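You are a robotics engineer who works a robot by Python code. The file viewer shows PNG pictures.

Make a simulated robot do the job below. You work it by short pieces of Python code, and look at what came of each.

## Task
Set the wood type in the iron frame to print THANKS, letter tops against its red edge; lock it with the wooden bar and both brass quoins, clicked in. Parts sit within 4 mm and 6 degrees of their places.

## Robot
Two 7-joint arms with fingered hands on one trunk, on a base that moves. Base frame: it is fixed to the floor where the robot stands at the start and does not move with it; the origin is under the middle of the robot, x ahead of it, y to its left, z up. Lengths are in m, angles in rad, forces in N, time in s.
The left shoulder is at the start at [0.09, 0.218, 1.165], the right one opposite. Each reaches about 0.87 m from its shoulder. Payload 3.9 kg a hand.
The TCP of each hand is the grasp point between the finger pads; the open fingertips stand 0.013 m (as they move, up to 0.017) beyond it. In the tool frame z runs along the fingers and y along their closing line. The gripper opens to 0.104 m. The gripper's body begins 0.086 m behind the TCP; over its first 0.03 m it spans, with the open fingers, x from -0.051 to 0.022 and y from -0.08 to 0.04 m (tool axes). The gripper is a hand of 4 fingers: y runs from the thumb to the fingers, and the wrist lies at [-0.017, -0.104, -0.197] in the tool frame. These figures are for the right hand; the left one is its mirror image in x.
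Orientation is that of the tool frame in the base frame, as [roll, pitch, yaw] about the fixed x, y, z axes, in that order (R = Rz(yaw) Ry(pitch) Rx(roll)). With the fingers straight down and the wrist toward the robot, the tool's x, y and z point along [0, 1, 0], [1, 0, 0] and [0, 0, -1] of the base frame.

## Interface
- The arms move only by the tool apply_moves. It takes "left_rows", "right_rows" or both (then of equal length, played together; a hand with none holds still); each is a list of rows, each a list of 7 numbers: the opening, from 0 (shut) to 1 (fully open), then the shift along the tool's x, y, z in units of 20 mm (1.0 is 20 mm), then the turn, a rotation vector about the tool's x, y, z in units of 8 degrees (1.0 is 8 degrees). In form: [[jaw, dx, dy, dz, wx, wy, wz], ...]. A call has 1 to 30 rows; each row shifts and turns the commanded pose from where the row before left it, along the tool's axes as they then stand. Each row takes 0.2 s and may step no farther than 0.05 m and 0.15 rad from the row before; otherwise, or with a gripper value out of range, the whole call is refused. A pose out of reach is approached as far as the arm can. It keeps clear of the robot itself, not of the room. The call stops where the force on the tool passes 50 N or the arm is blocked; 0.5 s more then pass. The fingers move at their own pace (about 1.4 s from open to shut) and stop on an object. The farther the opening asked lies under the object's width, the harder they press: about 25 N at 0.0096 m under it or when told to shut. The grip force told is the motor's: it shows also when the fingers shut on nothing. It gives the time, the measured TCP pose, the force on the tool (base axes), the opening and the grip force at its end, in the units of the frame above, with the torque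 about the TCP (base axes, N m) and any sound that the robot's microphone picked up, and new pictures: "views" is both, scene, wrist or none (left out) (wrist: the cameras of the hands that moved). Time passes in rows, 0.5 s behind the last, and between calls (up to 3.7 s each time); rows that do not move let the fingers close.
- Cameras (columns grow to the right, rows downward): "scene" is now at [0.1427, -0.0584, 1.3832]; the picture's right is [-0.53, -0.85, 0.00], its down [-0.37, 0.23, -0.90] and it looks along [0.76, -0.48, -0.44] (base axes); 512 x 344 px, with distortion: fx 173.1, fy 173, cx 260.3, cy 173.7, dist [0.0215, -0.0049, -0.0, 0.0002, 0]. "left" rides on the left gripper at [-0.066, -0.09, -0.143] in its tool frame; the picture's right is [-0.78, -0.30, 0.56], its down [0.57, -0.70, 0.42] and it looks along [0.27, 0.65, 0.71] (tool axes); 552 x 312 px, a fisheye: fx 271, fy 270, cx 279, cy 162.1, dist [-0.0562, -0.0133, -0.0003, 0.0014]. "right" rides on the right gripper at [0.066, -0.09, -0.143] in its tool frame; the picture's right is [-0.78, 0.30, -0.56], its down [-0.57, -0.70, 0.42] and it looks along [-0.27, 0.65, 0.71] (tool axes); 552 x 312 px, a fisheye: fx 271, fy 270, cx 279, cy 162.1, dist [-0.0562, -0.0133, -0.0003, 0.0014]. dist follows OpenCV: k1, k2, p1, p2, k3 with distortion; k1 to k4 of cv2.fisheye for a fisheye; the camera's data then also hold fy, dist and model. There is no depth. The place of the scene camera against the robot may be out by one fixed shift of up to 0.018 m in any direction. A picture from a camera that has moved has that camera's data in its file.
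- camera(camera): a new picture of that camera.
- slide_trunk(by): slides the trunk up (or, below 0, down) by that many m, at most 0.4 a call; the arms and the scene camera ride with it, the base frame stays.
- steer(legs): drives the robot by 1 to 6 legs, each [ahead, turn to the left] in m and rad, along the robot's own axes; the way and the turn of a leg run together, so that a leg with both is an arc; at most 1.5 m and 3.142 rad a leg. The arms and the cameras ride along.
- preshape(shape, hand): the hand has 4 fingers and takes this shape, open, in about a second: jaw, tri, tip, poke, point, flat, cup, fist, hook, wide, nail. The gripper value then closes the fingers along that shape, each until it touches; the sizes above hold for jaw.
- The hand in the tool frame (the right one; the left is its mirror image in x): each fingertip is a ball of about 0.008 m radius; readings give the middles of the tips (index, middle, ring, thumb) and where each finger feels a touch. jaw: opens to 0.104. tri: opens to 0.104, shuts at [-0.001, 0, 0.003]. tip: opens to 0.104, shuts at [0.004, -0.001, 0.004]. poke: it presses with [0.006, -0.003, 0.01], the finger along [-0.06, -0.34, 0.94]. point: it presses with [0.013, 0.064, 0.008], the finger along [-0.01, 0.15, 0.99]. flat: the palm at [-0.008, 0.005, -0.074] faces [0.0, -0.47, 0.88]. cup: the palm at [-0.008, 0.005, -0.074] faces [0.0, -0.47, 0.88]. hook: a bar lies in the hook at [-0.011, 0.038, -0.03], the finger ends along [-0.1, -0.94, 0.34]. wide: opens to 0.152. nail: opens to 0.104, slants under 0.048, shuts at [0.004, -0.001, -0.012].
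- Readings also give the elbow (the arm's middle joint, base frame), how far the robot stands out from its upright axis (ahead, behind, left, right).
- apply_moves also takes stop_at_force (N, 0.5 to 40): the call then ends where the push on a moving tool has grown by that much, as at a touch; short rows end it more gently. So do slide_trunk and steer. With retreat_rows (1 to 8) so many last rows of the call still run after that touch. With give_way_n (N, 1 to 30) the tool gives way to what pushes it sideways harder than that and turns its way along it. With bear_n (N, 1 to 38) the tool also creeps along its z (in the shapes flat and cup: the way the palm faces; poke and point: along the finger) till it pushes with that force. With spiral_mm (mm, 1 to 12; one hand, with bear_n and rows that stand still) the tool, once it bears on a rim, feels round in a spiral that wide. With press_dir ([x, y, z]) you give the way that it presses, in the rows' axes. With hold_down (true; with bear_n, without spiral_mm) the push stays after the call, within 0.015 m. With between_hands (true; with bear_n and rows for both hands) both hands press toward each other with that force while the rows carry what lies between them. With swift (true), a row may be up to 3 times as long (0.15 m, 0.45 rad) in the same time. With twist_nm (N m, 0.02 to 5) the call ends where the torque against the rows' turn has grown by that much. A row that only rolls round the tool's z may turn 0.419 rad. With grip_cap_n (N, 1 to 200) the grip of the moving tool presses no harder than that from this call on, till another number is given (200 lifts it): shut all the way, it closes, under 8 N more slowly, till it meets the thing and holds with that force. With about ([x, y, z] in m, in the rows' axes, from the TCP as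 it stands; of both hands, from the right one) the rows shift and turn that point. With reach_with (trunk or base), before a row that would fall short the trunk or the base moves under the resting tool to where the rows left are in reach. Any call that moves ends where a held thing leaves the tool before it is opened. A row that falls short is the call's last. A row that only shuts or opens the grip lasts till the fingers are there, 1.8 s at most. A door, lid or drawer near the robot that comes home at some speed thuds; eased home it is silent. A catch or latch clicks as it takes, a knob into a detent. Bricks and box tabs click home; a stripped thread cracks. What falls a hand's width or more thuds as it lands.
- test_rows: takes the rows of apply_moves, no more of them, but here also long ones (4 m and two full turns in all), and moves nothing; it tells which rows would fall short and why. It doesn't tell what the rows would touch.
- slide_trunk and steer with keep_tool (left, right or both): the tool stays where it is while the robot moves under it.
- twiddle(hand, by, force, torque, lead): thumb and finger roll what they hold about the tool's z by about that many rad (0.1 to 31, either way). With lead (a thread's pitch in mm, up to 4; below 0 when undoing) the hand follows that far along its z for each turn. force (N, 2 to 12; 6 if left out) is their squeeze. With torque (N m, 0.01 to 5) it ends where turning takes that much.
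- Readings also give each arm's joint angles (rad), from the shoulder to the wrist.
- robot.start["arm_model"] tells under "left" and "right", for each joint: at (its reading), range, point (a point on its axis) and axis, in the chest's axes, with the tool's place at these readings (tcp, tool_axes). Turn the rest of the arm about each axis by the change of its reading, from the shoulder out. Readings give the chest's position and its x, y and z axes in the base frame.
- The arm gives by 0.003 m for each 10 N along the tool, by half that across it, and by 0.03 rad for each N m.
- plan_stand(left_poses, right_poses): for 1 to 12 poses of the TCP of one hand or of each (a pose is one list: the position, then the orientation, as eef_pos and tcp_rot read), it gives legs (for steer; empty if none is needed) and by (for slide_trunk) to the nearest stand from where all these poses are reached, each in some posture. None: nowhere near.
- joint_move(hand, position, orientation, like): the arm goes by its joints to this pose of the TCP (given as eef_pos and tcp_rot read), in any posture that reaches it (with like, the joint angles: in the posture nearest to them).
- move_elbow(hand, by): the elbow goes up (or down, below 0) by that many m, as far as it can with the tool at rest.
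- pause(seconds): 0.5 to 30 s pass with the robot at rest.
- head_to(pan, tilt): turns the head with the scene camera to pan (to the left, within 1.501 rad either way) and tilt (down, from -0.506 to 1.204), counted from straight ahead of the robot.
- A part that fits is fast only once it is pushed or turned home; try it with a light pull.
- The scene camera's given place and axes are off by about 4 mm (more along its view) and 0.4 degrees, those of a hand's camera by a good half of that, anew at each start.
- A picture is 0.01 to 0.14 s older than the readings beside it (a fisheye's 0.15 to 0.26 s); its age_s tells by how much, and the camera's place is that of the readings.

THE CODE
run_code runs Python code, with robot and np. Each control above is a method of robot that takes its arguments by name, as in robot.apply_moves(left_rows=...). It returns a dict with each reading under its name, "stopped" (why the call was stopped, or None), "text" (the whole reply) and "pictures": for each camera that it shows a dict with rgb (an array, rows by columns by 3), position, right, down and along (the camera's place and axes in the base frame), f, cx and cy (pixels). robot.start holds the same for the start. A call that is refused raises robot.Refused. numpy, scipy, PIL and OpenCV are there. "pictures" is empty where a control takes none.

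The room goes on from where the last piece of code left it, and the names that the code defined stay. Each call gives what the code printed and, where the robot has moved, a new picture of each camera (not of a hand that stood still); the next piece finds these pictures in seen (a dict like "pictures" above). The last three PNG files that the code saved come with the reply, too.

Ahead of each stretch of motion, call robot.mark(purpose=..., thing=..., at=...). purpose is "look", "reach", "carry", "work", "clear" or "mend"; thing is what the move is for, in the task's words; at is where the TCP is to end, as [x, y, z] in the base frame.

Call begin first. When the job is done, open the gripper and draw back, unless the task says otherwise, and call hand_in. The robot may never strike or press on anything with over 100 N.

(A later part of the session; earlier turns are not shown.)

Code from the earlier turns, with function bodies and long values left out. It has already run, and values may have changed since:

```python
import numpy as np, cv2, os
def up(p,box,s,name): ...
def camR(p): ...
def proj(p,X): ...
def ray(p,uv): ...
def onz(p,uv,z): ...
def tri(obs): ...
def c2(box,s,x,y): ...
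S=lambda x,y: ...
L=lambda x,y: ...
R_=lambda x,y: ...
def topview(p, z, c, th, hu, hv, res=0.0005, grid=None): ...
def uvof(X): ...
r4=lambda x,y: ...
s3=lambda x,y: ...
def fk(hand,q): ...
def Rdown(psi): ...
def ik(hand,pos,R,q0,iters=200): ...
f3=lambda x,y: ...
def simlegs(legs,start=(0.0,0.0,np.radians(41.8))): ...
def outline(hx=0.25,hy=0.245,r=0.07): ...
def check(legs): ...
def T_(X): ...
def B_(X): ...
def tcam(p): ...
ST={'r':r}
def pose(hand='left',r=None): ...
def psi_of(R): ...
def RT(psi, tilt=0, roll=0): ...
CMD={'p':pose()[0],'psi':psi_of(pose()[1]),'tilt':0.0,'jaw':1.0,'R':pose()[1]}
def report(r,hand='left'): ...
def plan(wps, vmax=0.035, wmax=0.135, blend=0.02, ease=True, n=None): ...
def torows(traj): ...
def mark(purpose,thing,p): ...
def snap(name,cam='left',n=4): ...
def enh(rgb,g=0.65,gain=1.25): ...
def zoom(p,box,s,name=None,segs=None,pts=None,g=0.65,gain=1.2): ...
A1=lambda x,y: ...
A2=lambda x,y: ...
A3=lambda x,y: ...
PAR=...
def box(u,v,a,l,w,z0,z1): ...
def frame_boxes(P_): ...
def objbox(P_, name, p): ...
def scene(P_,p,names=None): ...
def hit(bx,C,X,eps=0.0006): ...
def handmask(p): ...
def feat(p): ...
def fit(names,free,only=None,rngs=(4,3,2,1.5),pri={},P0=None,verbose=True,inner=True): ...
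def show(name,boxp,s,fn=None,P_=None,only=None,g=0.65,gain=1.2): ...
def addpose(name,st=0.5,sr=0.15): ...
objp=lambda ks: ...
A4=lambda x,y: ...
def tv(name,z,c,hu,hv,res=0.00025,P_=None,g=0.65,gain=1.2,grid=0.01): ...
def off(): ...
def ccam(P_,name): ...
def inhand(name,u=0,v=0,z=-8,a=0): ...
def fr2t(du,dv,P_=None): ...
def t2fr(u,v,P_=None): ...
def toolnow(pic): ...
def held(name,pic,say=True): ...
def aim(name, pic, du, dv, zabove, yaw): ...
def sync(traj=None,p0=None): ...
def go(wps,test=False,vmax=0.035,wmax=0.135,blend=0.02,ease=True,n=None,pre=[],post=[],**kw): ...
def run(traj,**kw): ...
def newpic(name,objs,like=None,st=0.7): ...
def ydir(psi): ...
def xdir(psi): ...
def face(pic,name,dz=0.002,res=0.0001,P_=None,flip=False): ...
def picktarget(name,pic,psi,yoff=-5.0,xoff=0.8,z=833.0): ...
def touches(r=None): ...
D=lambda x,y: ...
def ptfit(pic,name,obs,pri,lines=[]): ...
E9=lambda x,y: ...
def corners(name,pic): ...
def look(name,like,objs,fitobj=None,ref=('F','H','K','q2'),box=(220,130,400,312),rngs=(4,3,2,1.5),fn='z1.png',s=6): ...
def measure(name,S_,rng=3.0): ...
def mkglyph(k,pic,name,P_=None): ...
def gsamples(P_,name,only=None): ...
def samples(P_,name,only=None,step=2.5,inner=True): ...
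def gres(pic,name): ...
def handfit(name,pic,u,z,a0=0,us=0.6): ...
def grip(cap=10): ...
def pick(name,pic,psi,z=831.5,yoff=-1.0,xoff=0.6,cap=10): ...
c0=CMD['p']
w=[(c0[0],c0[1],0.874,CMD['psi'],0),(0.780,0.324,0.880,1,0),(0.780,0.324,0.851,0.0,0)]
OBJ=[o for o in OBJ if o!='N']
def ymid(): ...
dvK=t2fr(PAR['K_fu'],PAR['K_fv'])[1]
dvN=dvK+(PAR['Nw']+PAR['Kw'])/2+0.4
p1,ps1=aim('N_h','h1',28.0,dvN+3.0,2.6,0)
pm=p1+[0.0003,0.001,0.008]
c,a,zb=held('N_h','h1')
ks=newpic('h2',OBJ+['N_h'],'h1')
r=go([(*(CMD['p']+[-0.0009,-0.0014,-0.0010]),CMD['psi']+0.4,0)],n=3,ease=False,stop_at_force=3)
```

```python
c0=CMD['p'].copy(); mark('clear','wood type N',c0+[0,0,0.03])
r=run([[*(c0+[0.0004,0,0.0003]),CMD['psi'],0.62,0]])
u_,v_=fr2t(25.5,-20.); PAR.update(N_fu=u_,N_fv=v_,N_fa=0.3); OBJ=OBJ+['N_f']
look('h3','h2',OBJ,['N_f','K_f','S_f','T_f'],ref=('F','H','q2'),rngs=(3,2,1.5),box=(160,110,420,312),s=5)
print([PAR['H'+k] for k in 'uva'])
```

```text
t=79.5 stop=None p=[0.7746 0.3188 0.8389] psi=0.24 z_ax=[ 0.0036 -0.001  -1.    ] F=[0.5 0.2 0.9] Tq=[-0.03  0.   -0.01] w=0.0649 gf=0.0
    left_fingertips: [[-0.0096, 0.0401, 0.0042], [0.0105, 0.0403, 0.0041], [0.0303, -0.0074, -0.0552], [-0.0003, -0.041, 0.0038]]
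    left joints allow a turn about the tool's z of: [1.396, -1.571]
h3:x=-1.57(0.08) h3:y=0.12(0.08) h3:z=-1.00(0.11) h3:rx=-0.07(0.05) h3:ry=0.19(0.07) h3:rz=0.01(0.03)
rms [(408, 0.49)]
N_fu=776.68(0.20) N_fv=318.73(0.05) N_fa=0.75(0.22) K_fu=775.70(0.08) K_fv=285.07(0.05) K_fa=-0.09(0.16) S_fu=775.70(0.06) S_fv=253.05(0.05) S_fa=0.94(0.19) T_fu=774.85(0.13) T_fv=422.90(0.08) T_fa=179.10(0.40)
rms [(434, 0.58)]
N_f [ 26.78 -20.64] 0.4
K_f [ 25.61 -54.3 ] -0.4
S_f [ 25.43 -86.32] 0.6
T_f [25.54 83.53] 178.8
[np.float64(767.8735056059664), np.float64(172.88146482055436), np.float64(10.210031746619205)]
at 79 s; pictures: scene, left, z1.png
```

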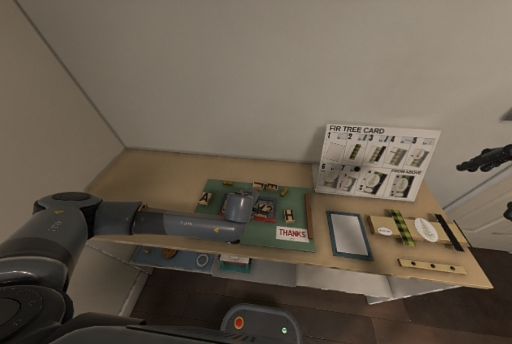

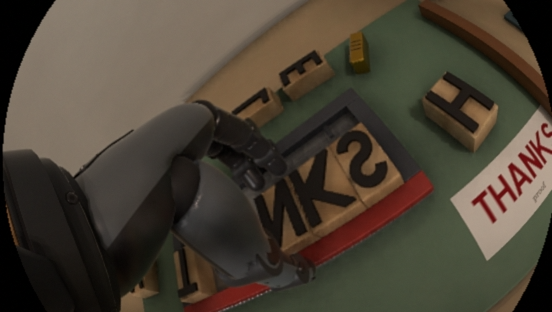

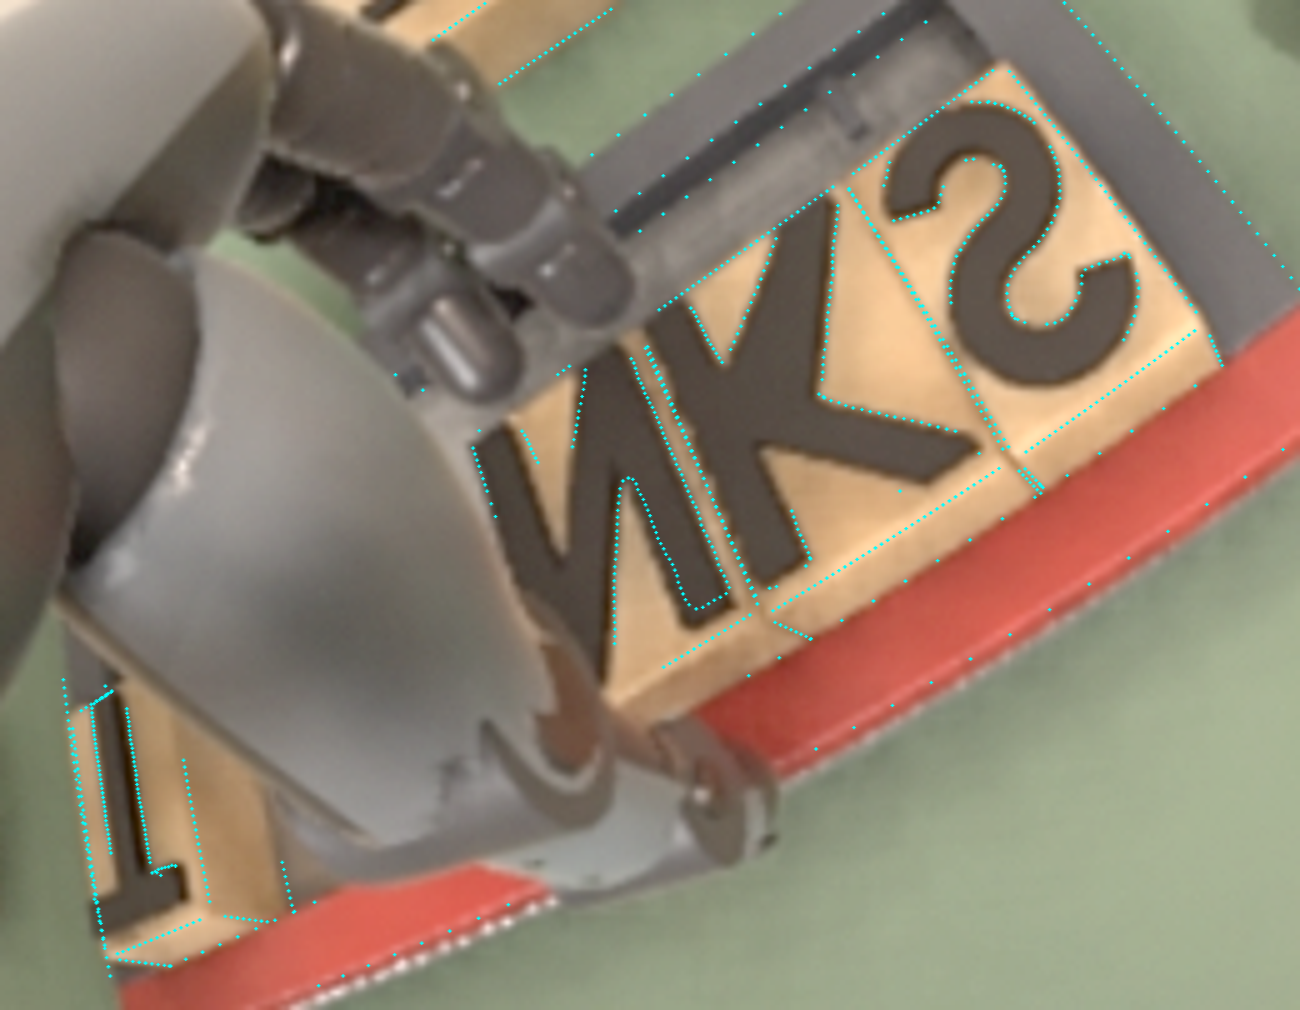

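```python
Ht=np.array([0.7695,0.1725,0.858]); mark('reach','wood type H',(0.769,0.173,0.831))
c0=CMD['p'].copy()
w=[(c0[0],c0[1],0.872,CMD['psi'],0.62),(Ht[0],Ht[1],0.876,9.5,0.62),(*Ht,10.2,0.62)]
r=go(w,vmax=0.025,wmax=0.145,blend=0.012)
ks=newpic('i1',OBJ); print(off())
PAR.update(fit(['i1'],ks,only=['H','B','q2','F'],rngs=(4,3,2,1.5)))
show('i1',(130,60,552,312),3,'z1.png')
r=pick('H','i1',10.2)
ks=newpic('i2',OBJ,'i1'); show('i2',(220,130,400,312),5,'z2.png',gain=1.5)
```

```text
t=81.8 stop=None p=[0.7697 0.1729 0.8596] psi=10.16 z_ax=[ 0.0037 -0.0004 -1.    ] F=[0.9 0.2 0. ] Tq=[-0.03  0.    0.  ] w=0.065 gf=0.0
    left_fingertips: [[-0.0096, 0.0401, 0.0042], [0.0105, 0.0403, 0.0041], [0.0302, -0.0067, -0.0539], [-0.0003, -0.041, 0.0038]]
    left joints allow a turn about the tool's z of: [1.571, -1.222]
[0.0002 0.0004 0.0016]
i1:x=-0.31(0.07) i1:y=0.94(0.08) i1:z=-0.87(0.17) i1:rx=0.05(0.07) i1:ry=0.14(0.08) i1:rz=0.08(0.04)
rms [(297, 0.52)]
[0.7693 0.1715 0.8324] [0.7697 0.1729 0.8596]
t=83.6 stop=None p=[0.7697 0.1711 0.8321] psi=10.16 z_ax=[ 0.0037 -0.0004 -1.    ] F=[-0.6  0.5 -0.3] Tq=[ 0.01 -0.01  0.01] w=0.065 gf=0.1
    left_fingertips: [[-0.0096, 0.0401, 0.0042], [0.0105, 0.0403, 0.0041], [0.0302, -0.0067, -0.0539], [-0.0003, -0.041, 0.0038]]
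    left joints allow a turn about the tool's z of: [1.745, -1.396]
error [ 0.0005 -0.0004 -0.0003]
t=85.1 stop=None p=[0.7697 0.1711 0.8322] psi=10.16 z_ax=[ 0.0037 -0.0004 -1.    ] F=[-0.4 -0.3  0.8] Tq=[0.01 0.01 0.  ] w=0.0455 gf=9.7
    left_mean force: [0.0, -0.09, 0.1]
    left_fingertips: [[-0.0101, 0.0298, 0.0035], [0.0102, 0.03, 0.0032], [0.0298, -0.0072, -0.0582], [0.0002, -0.0317, 0.0035]]
    left_touch: [[-0.0104, 0.0244, 0.0042], [0.0112, 0.0241, 0.0032], -, [-0.0007, -0.0265, 0.0031]]
    left joints allow a turn about the tool's z of: [1.745, -1.396]
at 85 s; pictures: scene, left, z1.png, z2.png
```

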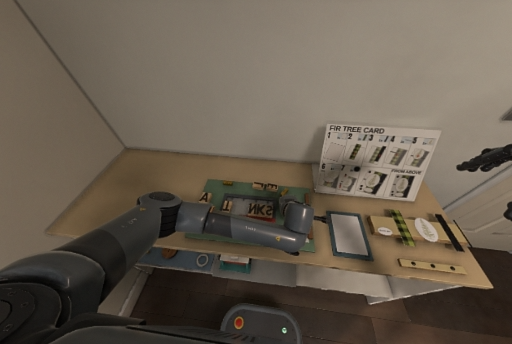

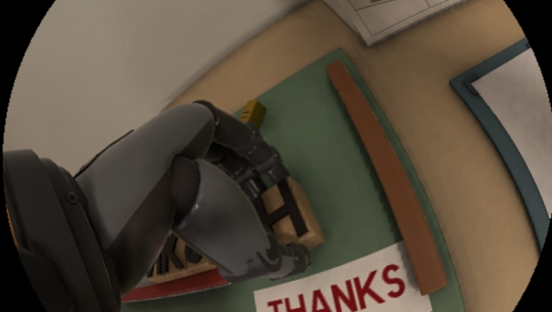

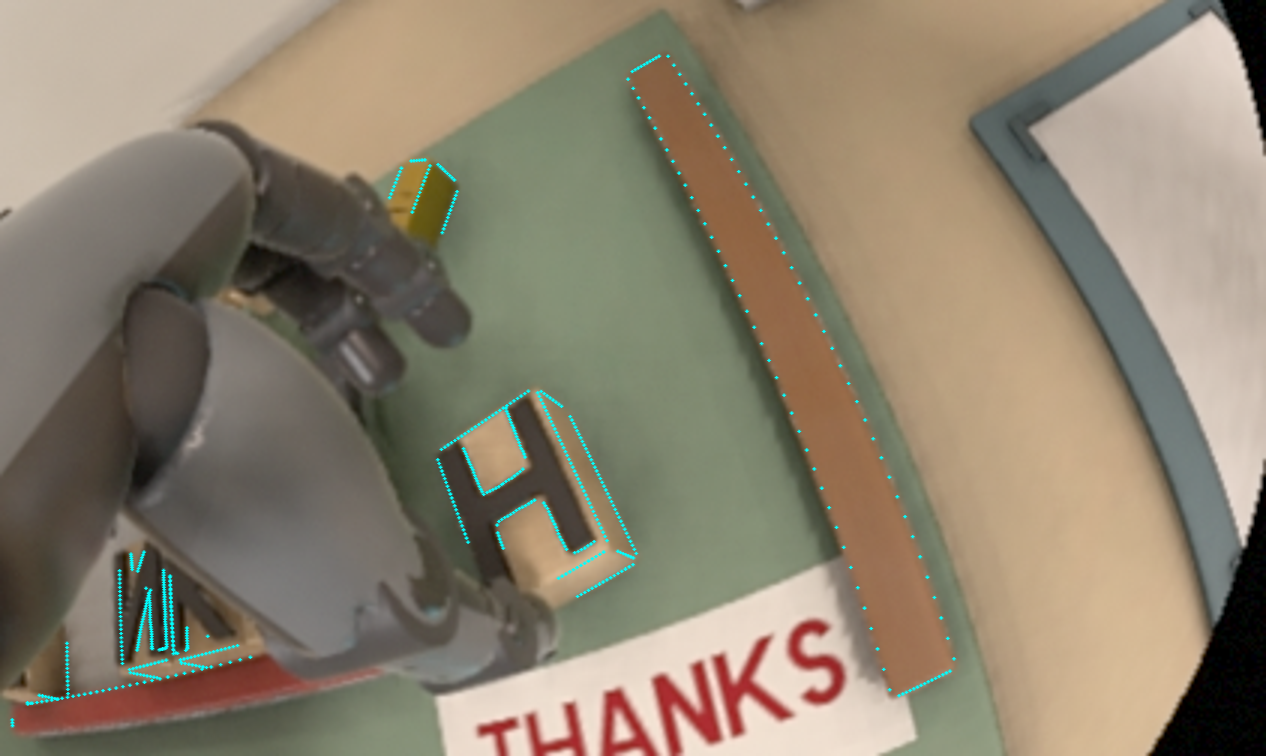

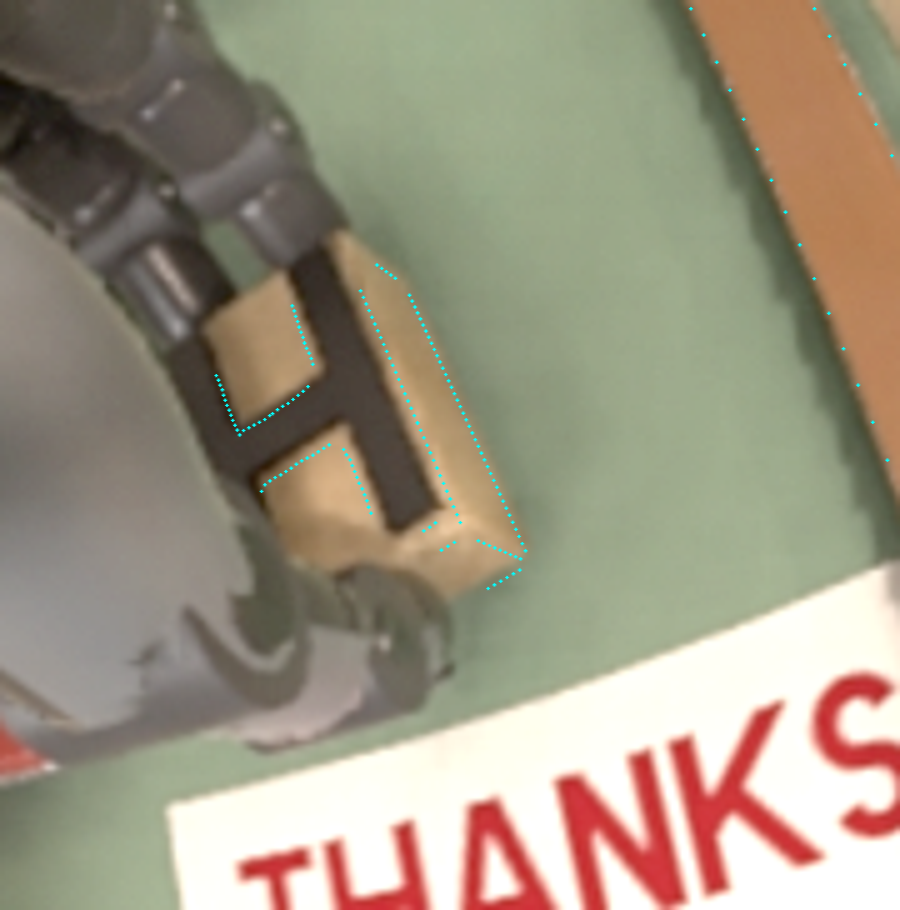

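```python
c0=CMD['p']; mark('carry','wood type H',(0.776,0.392,0.838))
w=[(c0[0],c0[1],0.876,CMD['psi'],0),(0.780,0.384,0.880,0.5,0),(0.780,0.384,0.851,0.0,0)]
r=go(w,vmax=0.022,wmax=0.14,blend=0.012)
OBJ=[o for o in OBJ if o!='H']
PAR['N_fu']=fr2t(25.5,-20.6)[0]
inhand('H_h',-0.8,0.,-7.5,0.)
ks=newpic('j1',OBJ+['H_h'],'h1')
PAR.update(fit(['j1'],ks,only=['F','S_f','K_f','q2'],rngs=(3,2,1.5)))
PAR.update(fit(['j1'],objp(['N_f']),only=['N_f'],rngs=(2,1.5))); print(t2fr(PAR['N_fu'],PAR['N_fv']))
handfit('H_h','j1',ymid(),-7.5,0)
show('j1',(190,90,480,312),5,'z1.png',gain=1.5)
```

```text
t=88.5 stop=None p=[0.7811 0.3858 0.853 ] psi=0.30 z_ax=[ 0.0026  0.003  -1.    ] F=[ 0.8 -0.8 -0.6] Tq=[-0.04 -0.01 -0.02] w=0.0448 gf=9.9
    left_fingertips: [[-0.0091, 0.0295, 0.0038], [0.0111, 0.0288, 0.0039], [0.0295, -0.0044, -0.0637], [0.0002, -0.0317, 0.0035]]
    left_touch: [[-0.0097, 0.0247, 0.0038], [0.0113, 0.0247, 0.0039], -, [0.0, -0.0264, 0.0033]]
    left joints allow a turn about the tool's z of: [1.047, -1.571]
j1:x=0.04(0.10) j1:y=-0.19(0.06) j1:z=2.03(0.11) j1:rx=0.08(0.05) j1:ry=0.17(0.07) j1:rz=-0.18(0.04)
rms [(522, 0.58)]
N_fu=775.74(0.17) N_fv=318.80(0.04) N_fa=-0.01(0.20)
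rms [(88, 0.82)]
[ 25.8404 -20.5744]
H_hu=-2.32(0.26) H_hv=0.45(0.17) H_hz=-8.93(0.39) H_ha=0.17(0.24) H_hr=0.35(0.32) H_hp=-0.34(0.46)
rms [(101, 0.55)]
held H_h: frame du=29.3 dv=46.7 bottom above floor=17.5 yaw=-0.0
(-1, 1, -1) [ 4.7 63.4] 17.5
(1, 1, -1) [54.  63.4] 17.8
(-1, -1, -1) [ 4.7 30.2] 17.2
(1, -1, -1) [54.  30.1] 17.5
at 88 s; pictures: scene, left, z1.png
```

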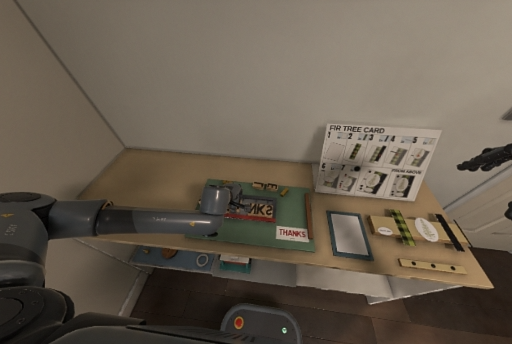

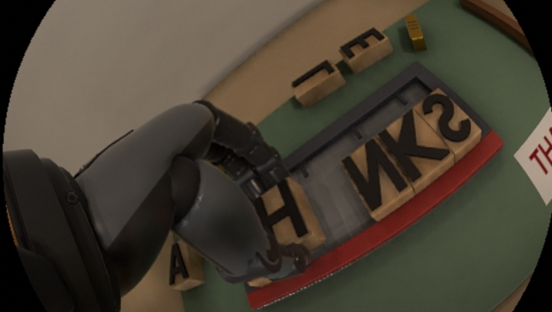

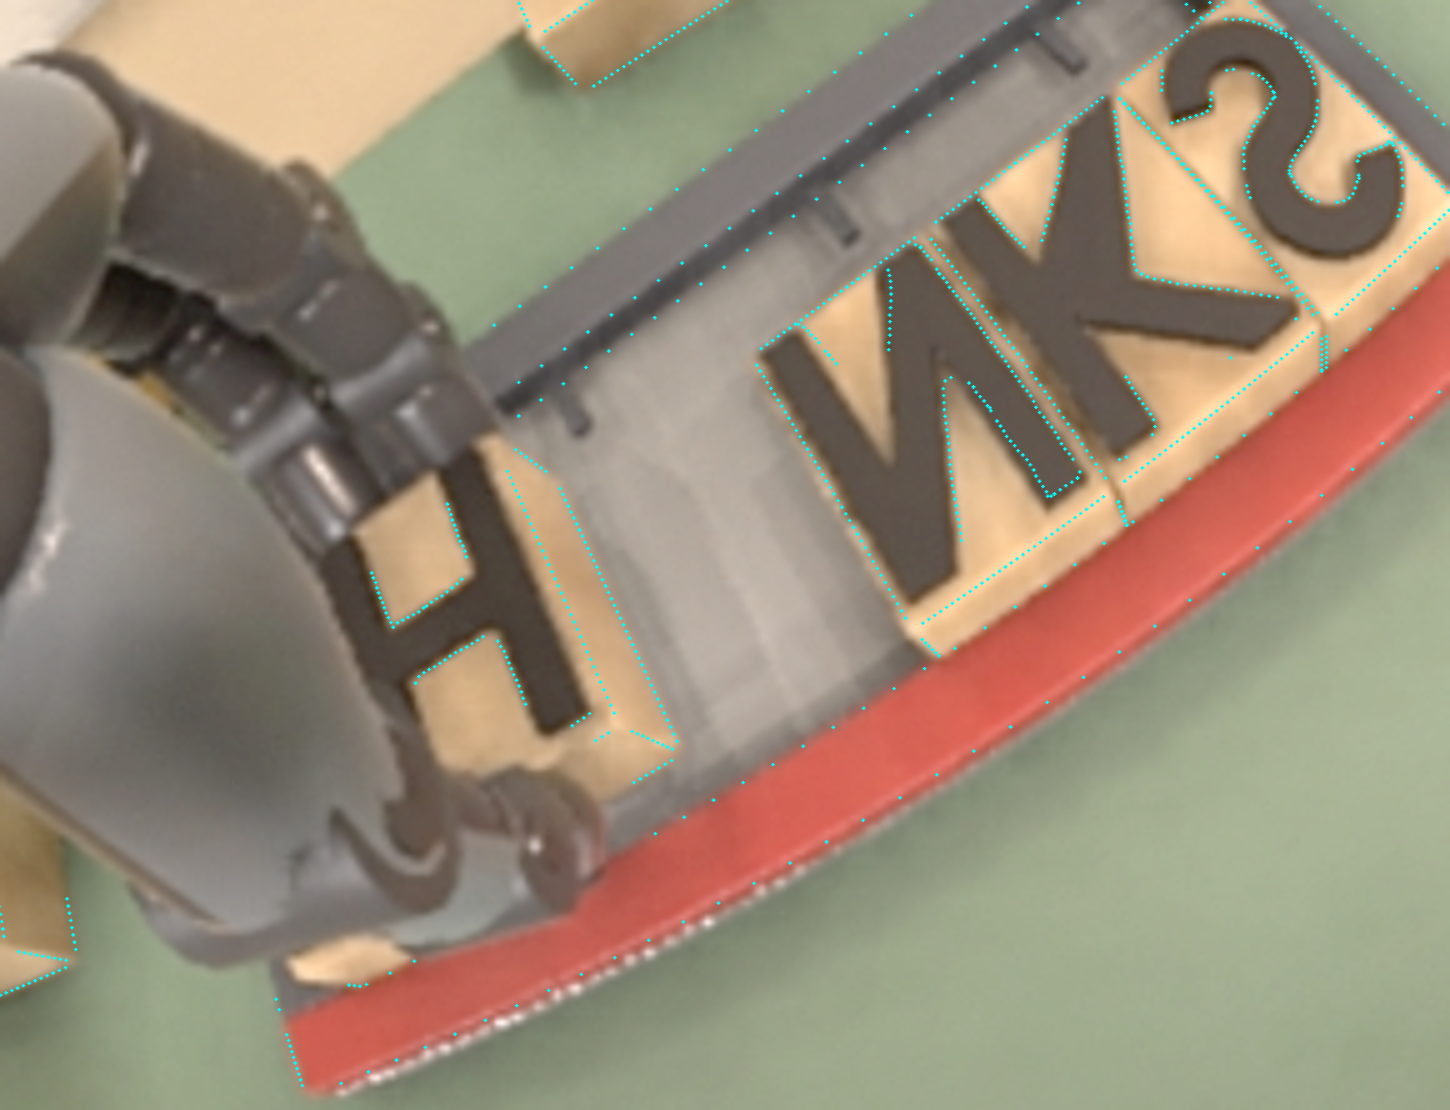

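```python
dvH=100.3-30.4-16.8
p1,ps1=aim('H_h','j1',28.0,dvH-3.8,2.6,0); p1[2]=0.8385; print(p1,ps1,off())
pm=p1+[0.0003,-0.001,0.008]; o=off()*0.7; o[2]=0.0005
r=go([(*(pm-o),ps1,0),(*(p1-o),ps1,0)],vmax=0.004,blend=0.004,stop_at_force=2.5)
ks=newpic('j2',OBJ+['H_h'],'h1')
PAR.update(fit(['j2'],ks,only=['F','S_f','K_f','q2'],rngs=(3,2,1.5)))
c,a,zb=held('H_h','j2')
f=t2fr(c[0]*1e3,c[1]*1e3); d=np.array([25.2-0.6-f[0],dvH+0.8-f[1],0.3 if r['stopped'] else 0])/1e3; print(d)
r=go([(*(CMD['p']+d),CMD['psi'],0)],n=4,ease=False,stop_at_force=4)
ks=newpic('j3',OBJ+['H_h'],'j2')
PAR.update(fit(['j3'],ks,only=['F','S_f','K_f','q2'],rngs=(3,2,1.5)))
handfit('H_h','j3',ymid()-0.5,-8.3,0)
show('j3',(190,90,480,312),5,'z1.png',gain=1.5)
```

```text
[0.7798 0.3884 0.8385] 0.03891965272586617 [0.0011 0.0018 0.002 ]
t=90.0 stop=None p=[0.7801 0.3879 0.8392] psi=0.30 z_ax=[ 0.0026  0.003  -1.    ] F=[-0.7 -0.3 -0.4] Tq=[0.01 0.01 0.  ] w=0.0448 gf=9.7
    left_fingertips: [[-0.0091, 0.0295, 0.0038], [0.0111, 0.0288, 0.0039], [0.0299, -0.0043, -0.0648], [0.0008, -0.0325, 0.0036]]
    left_touch: [[-0.0086, 0.024, 0.004], [0.0116, 0.0241, 0.0045], -, [0.0014, -0.0256, 0.0032]]
    left joints allow a turn about the tool's z of: [1.222, -1.745]
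j2:x=-1.14(0.10) j2:y=0.07(0.05) j2:z=2.43(0.11) j2:rx=-0.02(0.05) j2:ry=0.24(0.06) j2:rz=-0.15(0.04)
rms [(504, 0.58)]
held H_h: frame du=27.1 dv=49.1 bottom above floor=4.1 yaw=-0.0
[-0.0025  0.0048  0.    ]
t=91.1 stop=None p=[0.7772 0.3911 0.84  ] psi=0.24 z_ax=[ 0.0046  0.002  -1.    ] F=[-0.2 -1.5  1.3] Tq=[ 0.    0.   -0.05] w=0.0445 gf=10.0
    left_fingertips: [[-0.0084, 0.0303, 0.0043], [0.0115, 0.0295, 0.0043], [0.0299, -0.0043, -0.0648], [-0.0006, -0.0319, 0.003]]
    left_touch: [[-0.0095, 0.0234, 0.0036], [0.0109, 0.0241, 0.0045], -, [0.0003, -0.0263, 0.003]]
    left joints allow a turn about the tool's z of: [1.222, -1.745]
j3:x=1.05(0.10) j3:y=-1.01(0.05) j3:z=0.49(0.11) j3:rx=-0.04(0.05) j3:ry=0.19(0.06) j3:rz=-0.07(0.04)
rms [(493, 0.57)]
H_hu=-2.32(0.39) H_hv=1.77(0.20) H_hz=-8.26(0.50) H_ha=0.19(0.30) H_hr=0.03(0.33) H_hp=0.44(0.71)
rms [(104, 0.49)]
held H_h: frame du=26.5 dv=52.5 bottom above floor=3.6 yaw=0.0
(-1, 1, -1) [ 1.8 69.1] 3.8
(1, 1, -1) [51.  69.2] 3.5
(-1, -1, -1) [ 1.8 35.9] 3.8
(1, -1, -1) [51.1 35.9] 3.4
at 91 s; pictures: scene, left, z1.png
```

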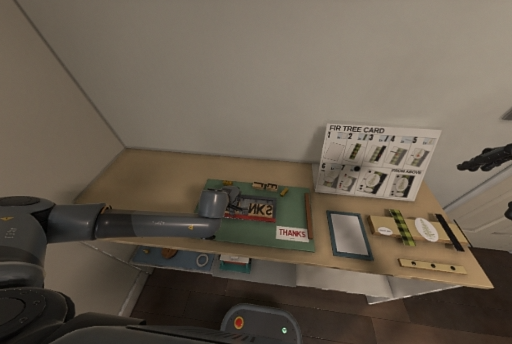

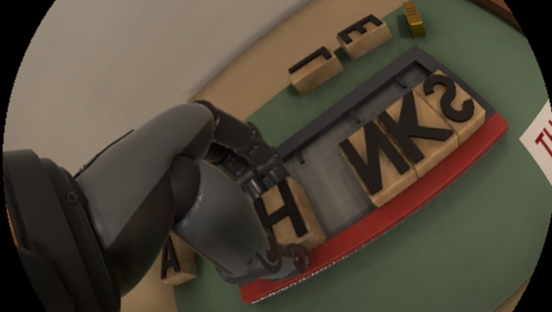

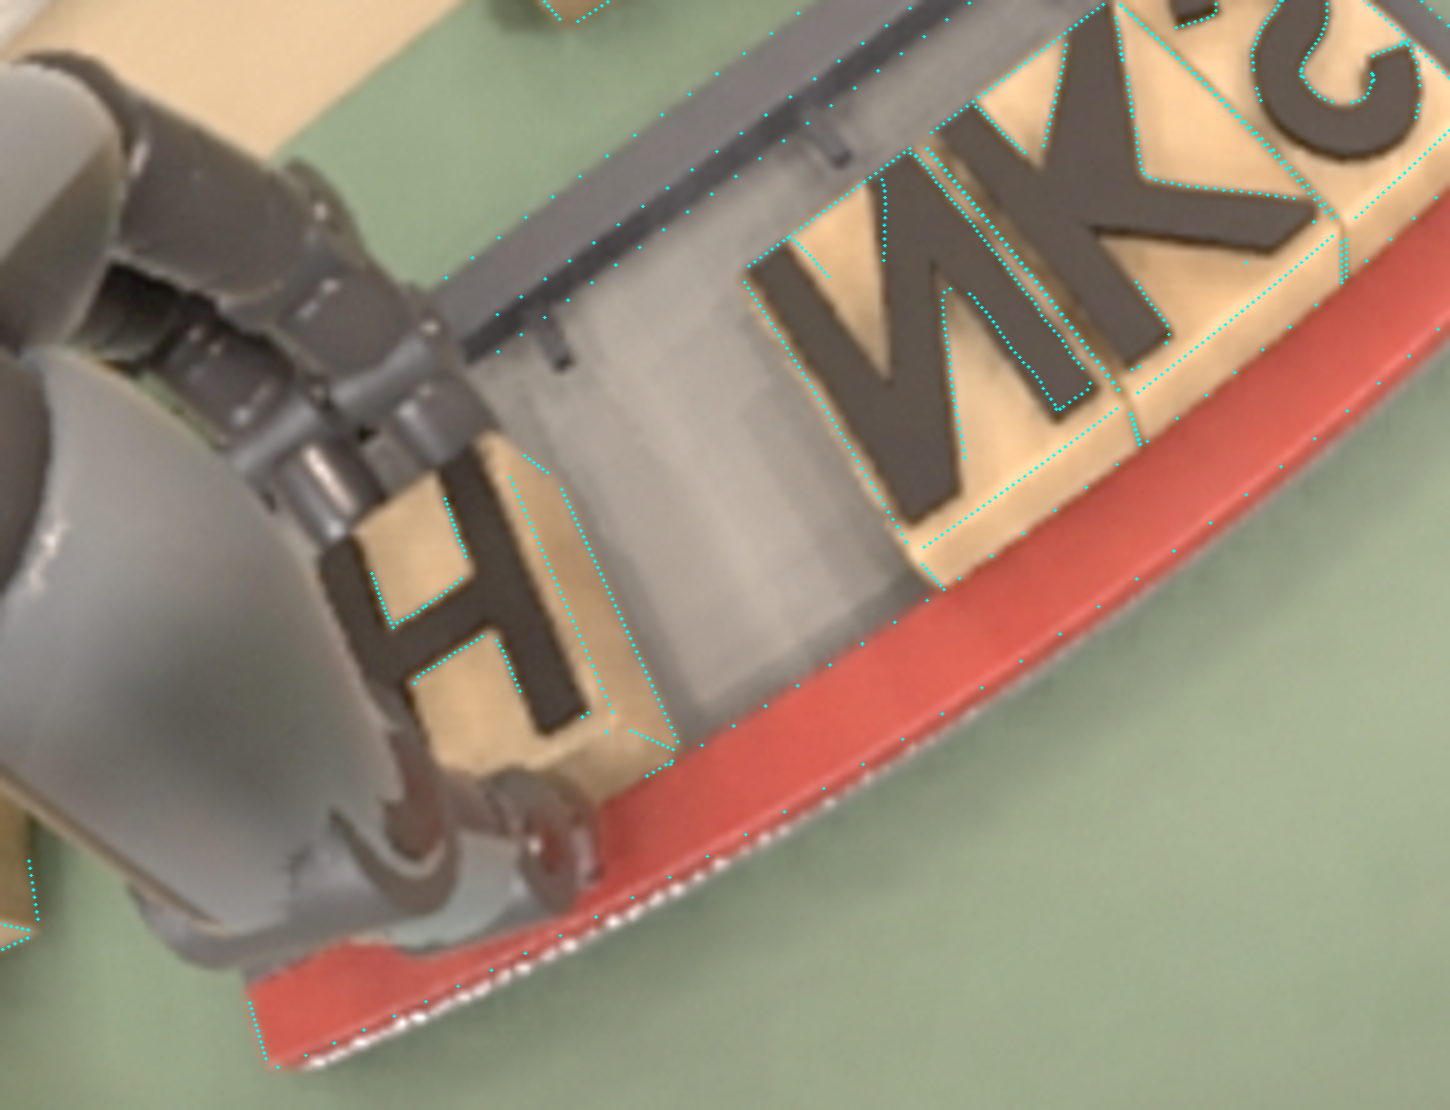

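```python
r=go([(*(CMD['p']+[-0.0014,0.0005,0.0002]),CMD['psi'],0)],n=2,ease=False,stop_at_force=3)
c0=CMD['p'].copy(); mark('clear','wood type H',c0+[0,0,0.03])
r=run([[*(c0+[0.0004,0,0.0003]),CMD['psi'],0.62,0]])
u_,v_=fr2t(25.5,52.3); PAR.update(H_fu=u_,H_fv=v_,H_fa=0.3); OBJ=OBJ+['H_f']
look('j4','j3',OBJ,['H_f','N_f'],ref=('F','S_f','K_f','q2'),rngs=(3,2,1.5),box=(190,90,480,312),s=5)
print([PAR['A'+k] for k in 'uva'])
```

```text
t=91.8 stop=None p=[0.7761 0.3921 0.8399] psi=0.24 z_ax=[ 0.0046  0.002  -1.    ] F=[ 1.4 -2.9  0.4] Tq=[-0.01 -0.05 -0.02] w=0.0445 gf=10.1
    left_fingertips: [[-0.0084, 0.0303, 0.0043], [0.0115, 0.0295, 0.0043], [0.0299, -0.0043, -0.0648], [-0.0006, -0.0319, 0.003]]
    left_touch: [[-0.0103, 0.0242, 0.0046], [0.0107, 0.0245, 0.0043], -, [0.0002, -0.0257, 0.0039]]
    left joints allow a turn about the tool's z of: [1.222, -1.745]
t=93.2 stop=None p=[0.7769 0.3938 0.8384] psi=0.30 z_ax=[ 0.0026  0.003  -1.    ] F=[0.3 0.1 0.5] Tq=[-0.01 -0.01  0.01] w=0.0631 gf=0.1
    left_fingertips: [[-0.0093, 0.0399, 0.0042], [0.0112, 0.0399, 0.004], [0.0299, -0.0073, -0.0548], [-0.0004, -0.0413, 0.0028]]
    left joints allow a turn about the tool's z of: [1.222, -1.745]
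j4:x=-0.91(0.11) j4:y=0.66(0.06) j4:z=-0.15(0.12) j4:rx=0.08(0.05) j4:ry=0.19(0.06) j4:rz=-0.12(0.04)
rms [(496, 0.6)]
H_fu=775.60(0.08) H_fv=392.54(0.05) H_fa=0.19(0.19) N_fu=775.76(0.16) N_fv=318.90(0.05) N_fa=-0.63(0.18)
rms [(214, 0.62)]
H_f [26.12 53.17] -0.1
N_f [ 25.87 -20.48] -1.0
[np.float64(808.9617439120924), np.float64(528.852290410938), np.float64(-2.5605996881091206)]
at 93 s; pictures: scene, left, z1.png
```

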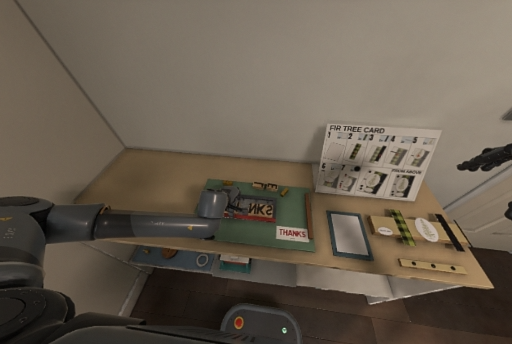

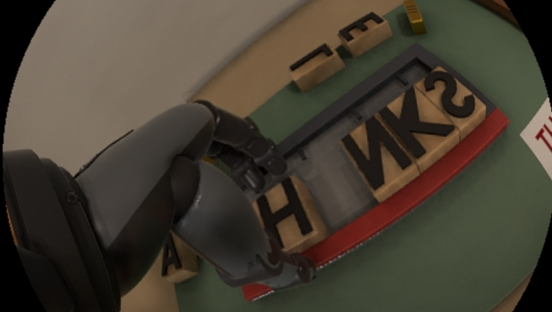

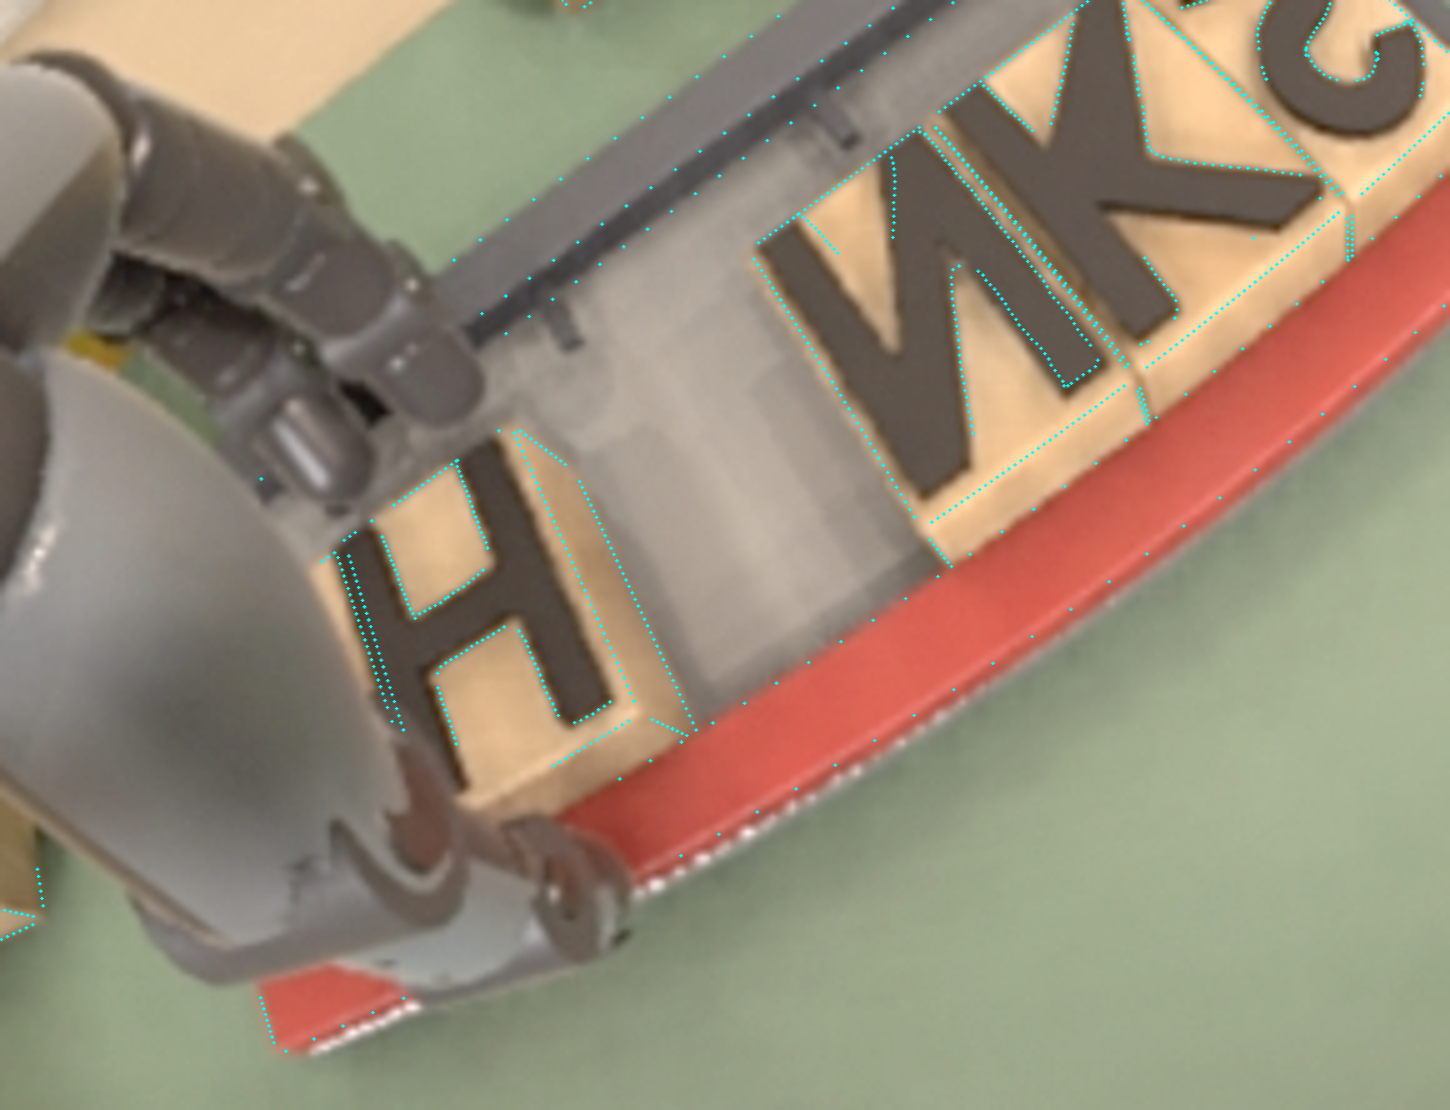

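```python
At=np.array([0.810,0.528,0.858]); mark('reach','wood type A',(0.810,0.528,0.831))
c0=CMD['p'].copy()
w=[(c0[0],c0[1],0.872,CMD['psi'],0.62),(At[0],At[1],0.876,-2.4,0.62),(*At,-2.6,0.62)]
r=go(w,vmax=0.025,wmax=0.145,blend=0.012)
ks=newpic('k1',OBJ); print(off())
PAR.update(fit(['k1'],ks,only=['A','q1','F'],rngs=(4,3,2,1.5)))
PAR.update(fit(['k1'],objp(['T_f','H_f']),only=['T_f','H_f'],rngs=(3,2,1.5)))
for o in ('T_f','H_f'): print(o,t2fr(PAR[o+'u'],PAR[o+'v']))
show('k1',(220,0,552,312),4,'z1.png')
```

```text
t=95.7 stop=None p=[0.8109 0.528  0.8601] psi=-2.74 z_ax=[-0.0005  0.001  -1.    ] F=[0.  0.1 0.7] Tq=[ 0.01 -0.04  0.01] w=0.0637 gf=0.1
    left_fingertips: [[-0.0093, 0.0399, 0.0042], [0.0112, 0.0399, 0.004], [0.0298, -0.0072, -0.0538], [-0.0004, -0.0413, 0.0028]]
    left joints allow a turn about the tool's z of: [0.524, -2.094]
[0.0009 0.     0.0021]
k1:x=-0.64(0.10) k1:y=0.79(0.07) k1:z=1.76(0.17) k1:rx=0.03(0.05) k1:ry=0.16(0.08) k1:rz=-0.06(0.03)
rms [(439, 0.45)]
T_fu=774.95(0.09) T_fv=423.81(0.04) T_fa=180.40(0.22) H_fu=775.17(0.06) H_fv=392.26(0.05) H_fa=0.66(0.19)
rms [(248, 0.57)]
T_f [25.6459 84.4383]
H_f [25.6914 52.8891]
at 96 s; pictures: scene, left, z1.png
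```

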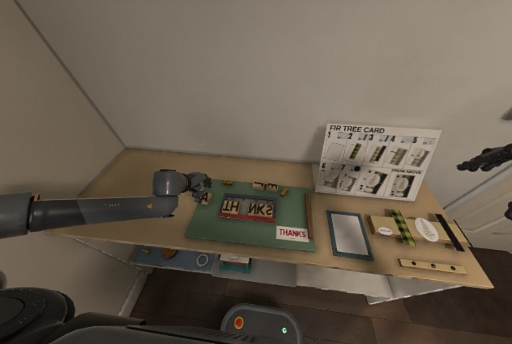

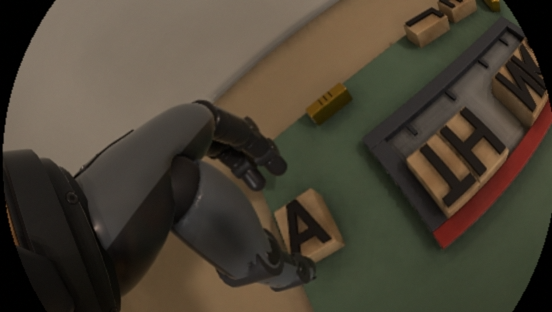

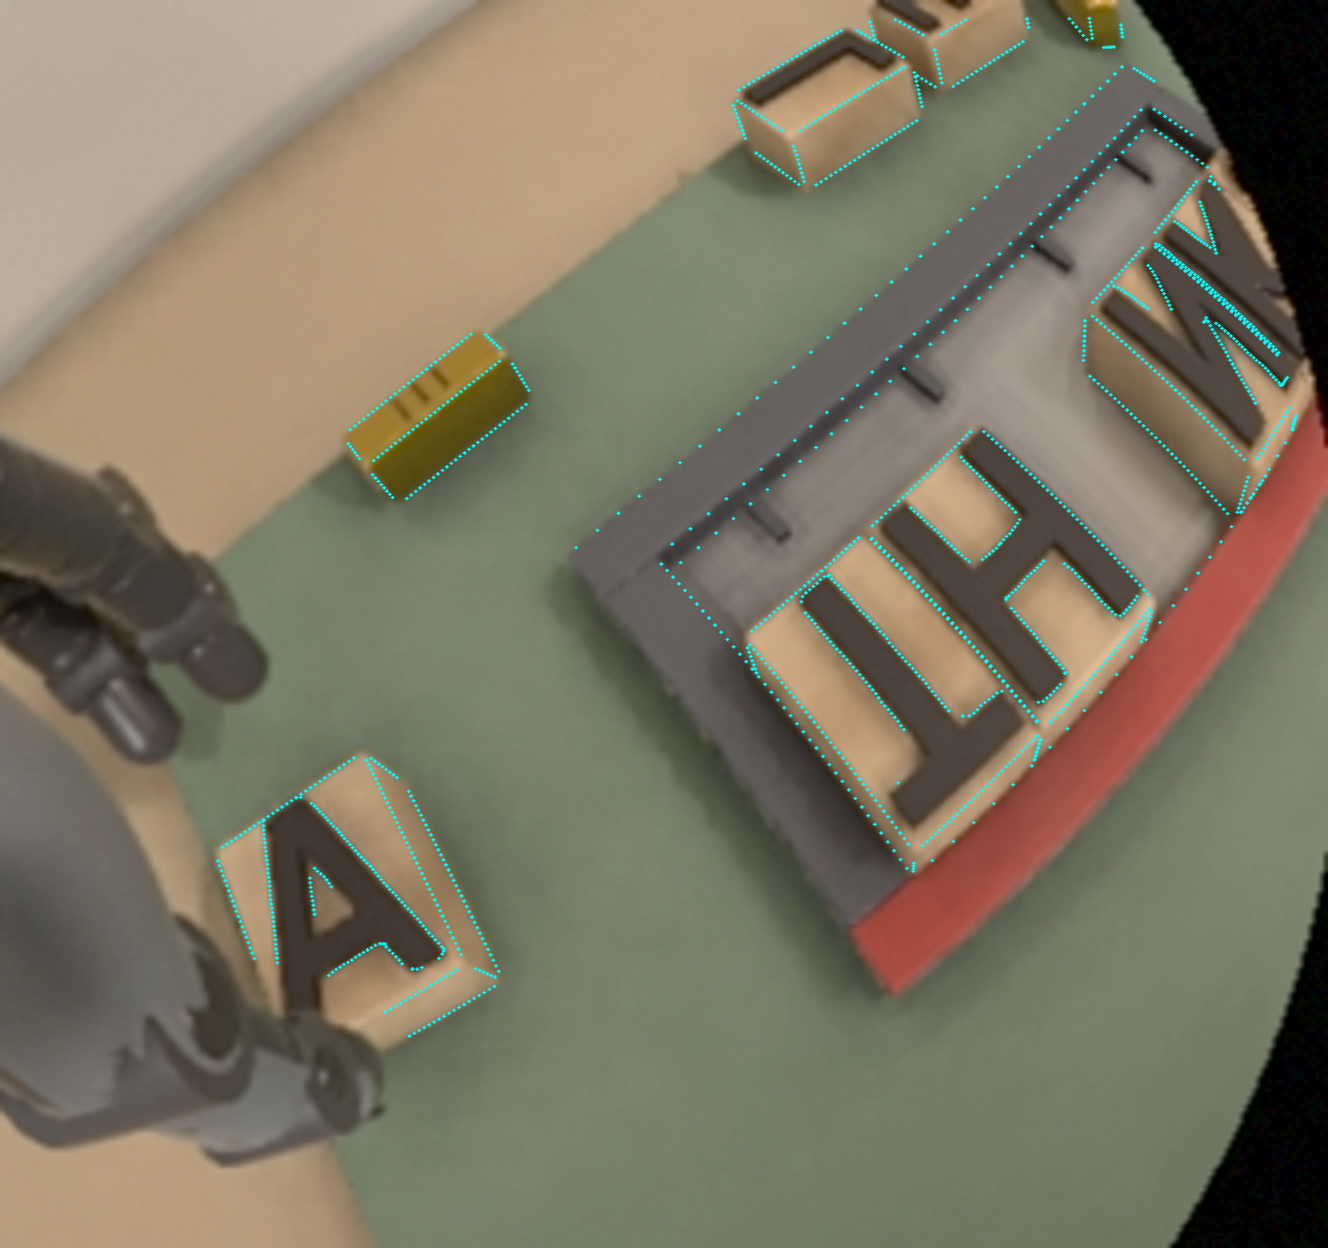

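```python
r=pick('A','k1',-2.6,z=832.3)
ks=newpic('k2',OBJ,'k1')
PAR.update(fit(['k2'],ks,only=['q1','F','T_f','H_f'],rngs=(3,2,1.5))); print(toolnow('k2')[0])
show('k2',(220,130,400,312),5,'z1.png',gain=1.5)
```

```text
[0.8106 0.5274 0.8305] [0.8109 0.528  0.8601]
t=97.7 stop=None p=[0.8104 0.528  0.8309] psi=-2.56 z_ax=[-0.0025  0.0021 -1.    ] F=[0.1 0.8 0.6] Tq=[ 0.    0.01 -0.02] w=0.0637 gf=0.1
    left_fingertips: [[-0.0093, 0.0399, 0.0042], [0.0112, 0.0399, 0.004], [0.0298, -0.0072, -0.0538], [-0.0004, -0.0413, 0.0028]]
    left joints allow a turn about the tool's z of: [0.698, -2.094]
error [-0.0002  0.0005  0.0004]
t=99.5 stop=None p=[0.8105 0.528  0.831 ] psi=-2.56 z_ax=[-0.0025  0.0021 -1.    ] F=[ 1.  -0.3 -0.5] Tq=[0.02 0.01 0.  ] w=0.0445 gf=9.7
    left_mean force: [-0.05, 0.08, 0.21]
    left_fingertips: [[-0.0089, 0.0293, 0.0032], [0.0104, 0.0288, 0.0034], [0.0302, -0.0072, -0.0606], [0.0011, -0.0325, 0.0035]]
    left_touch: [[-0.009, 0.0245, 0.004], [0.0109, 0.024, 0.0043], -, [0.001, -0.0266, 0.0028]]
    left joints allow a turn about the tool's z of: [0.698, -2.094]
k2:x=0.21(0.10) k2:y=-0.24(0.05) k2:z=0.04(0.17) k2:rx=0.03(0.07) k2:ry=0.05(0.06) k2:rz=-0.04(0.04)
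rms [(498, 0.51)]
[0.8107 0.5278 0.831 ]
at 100 s; pictures: scene, left, z1.png
```

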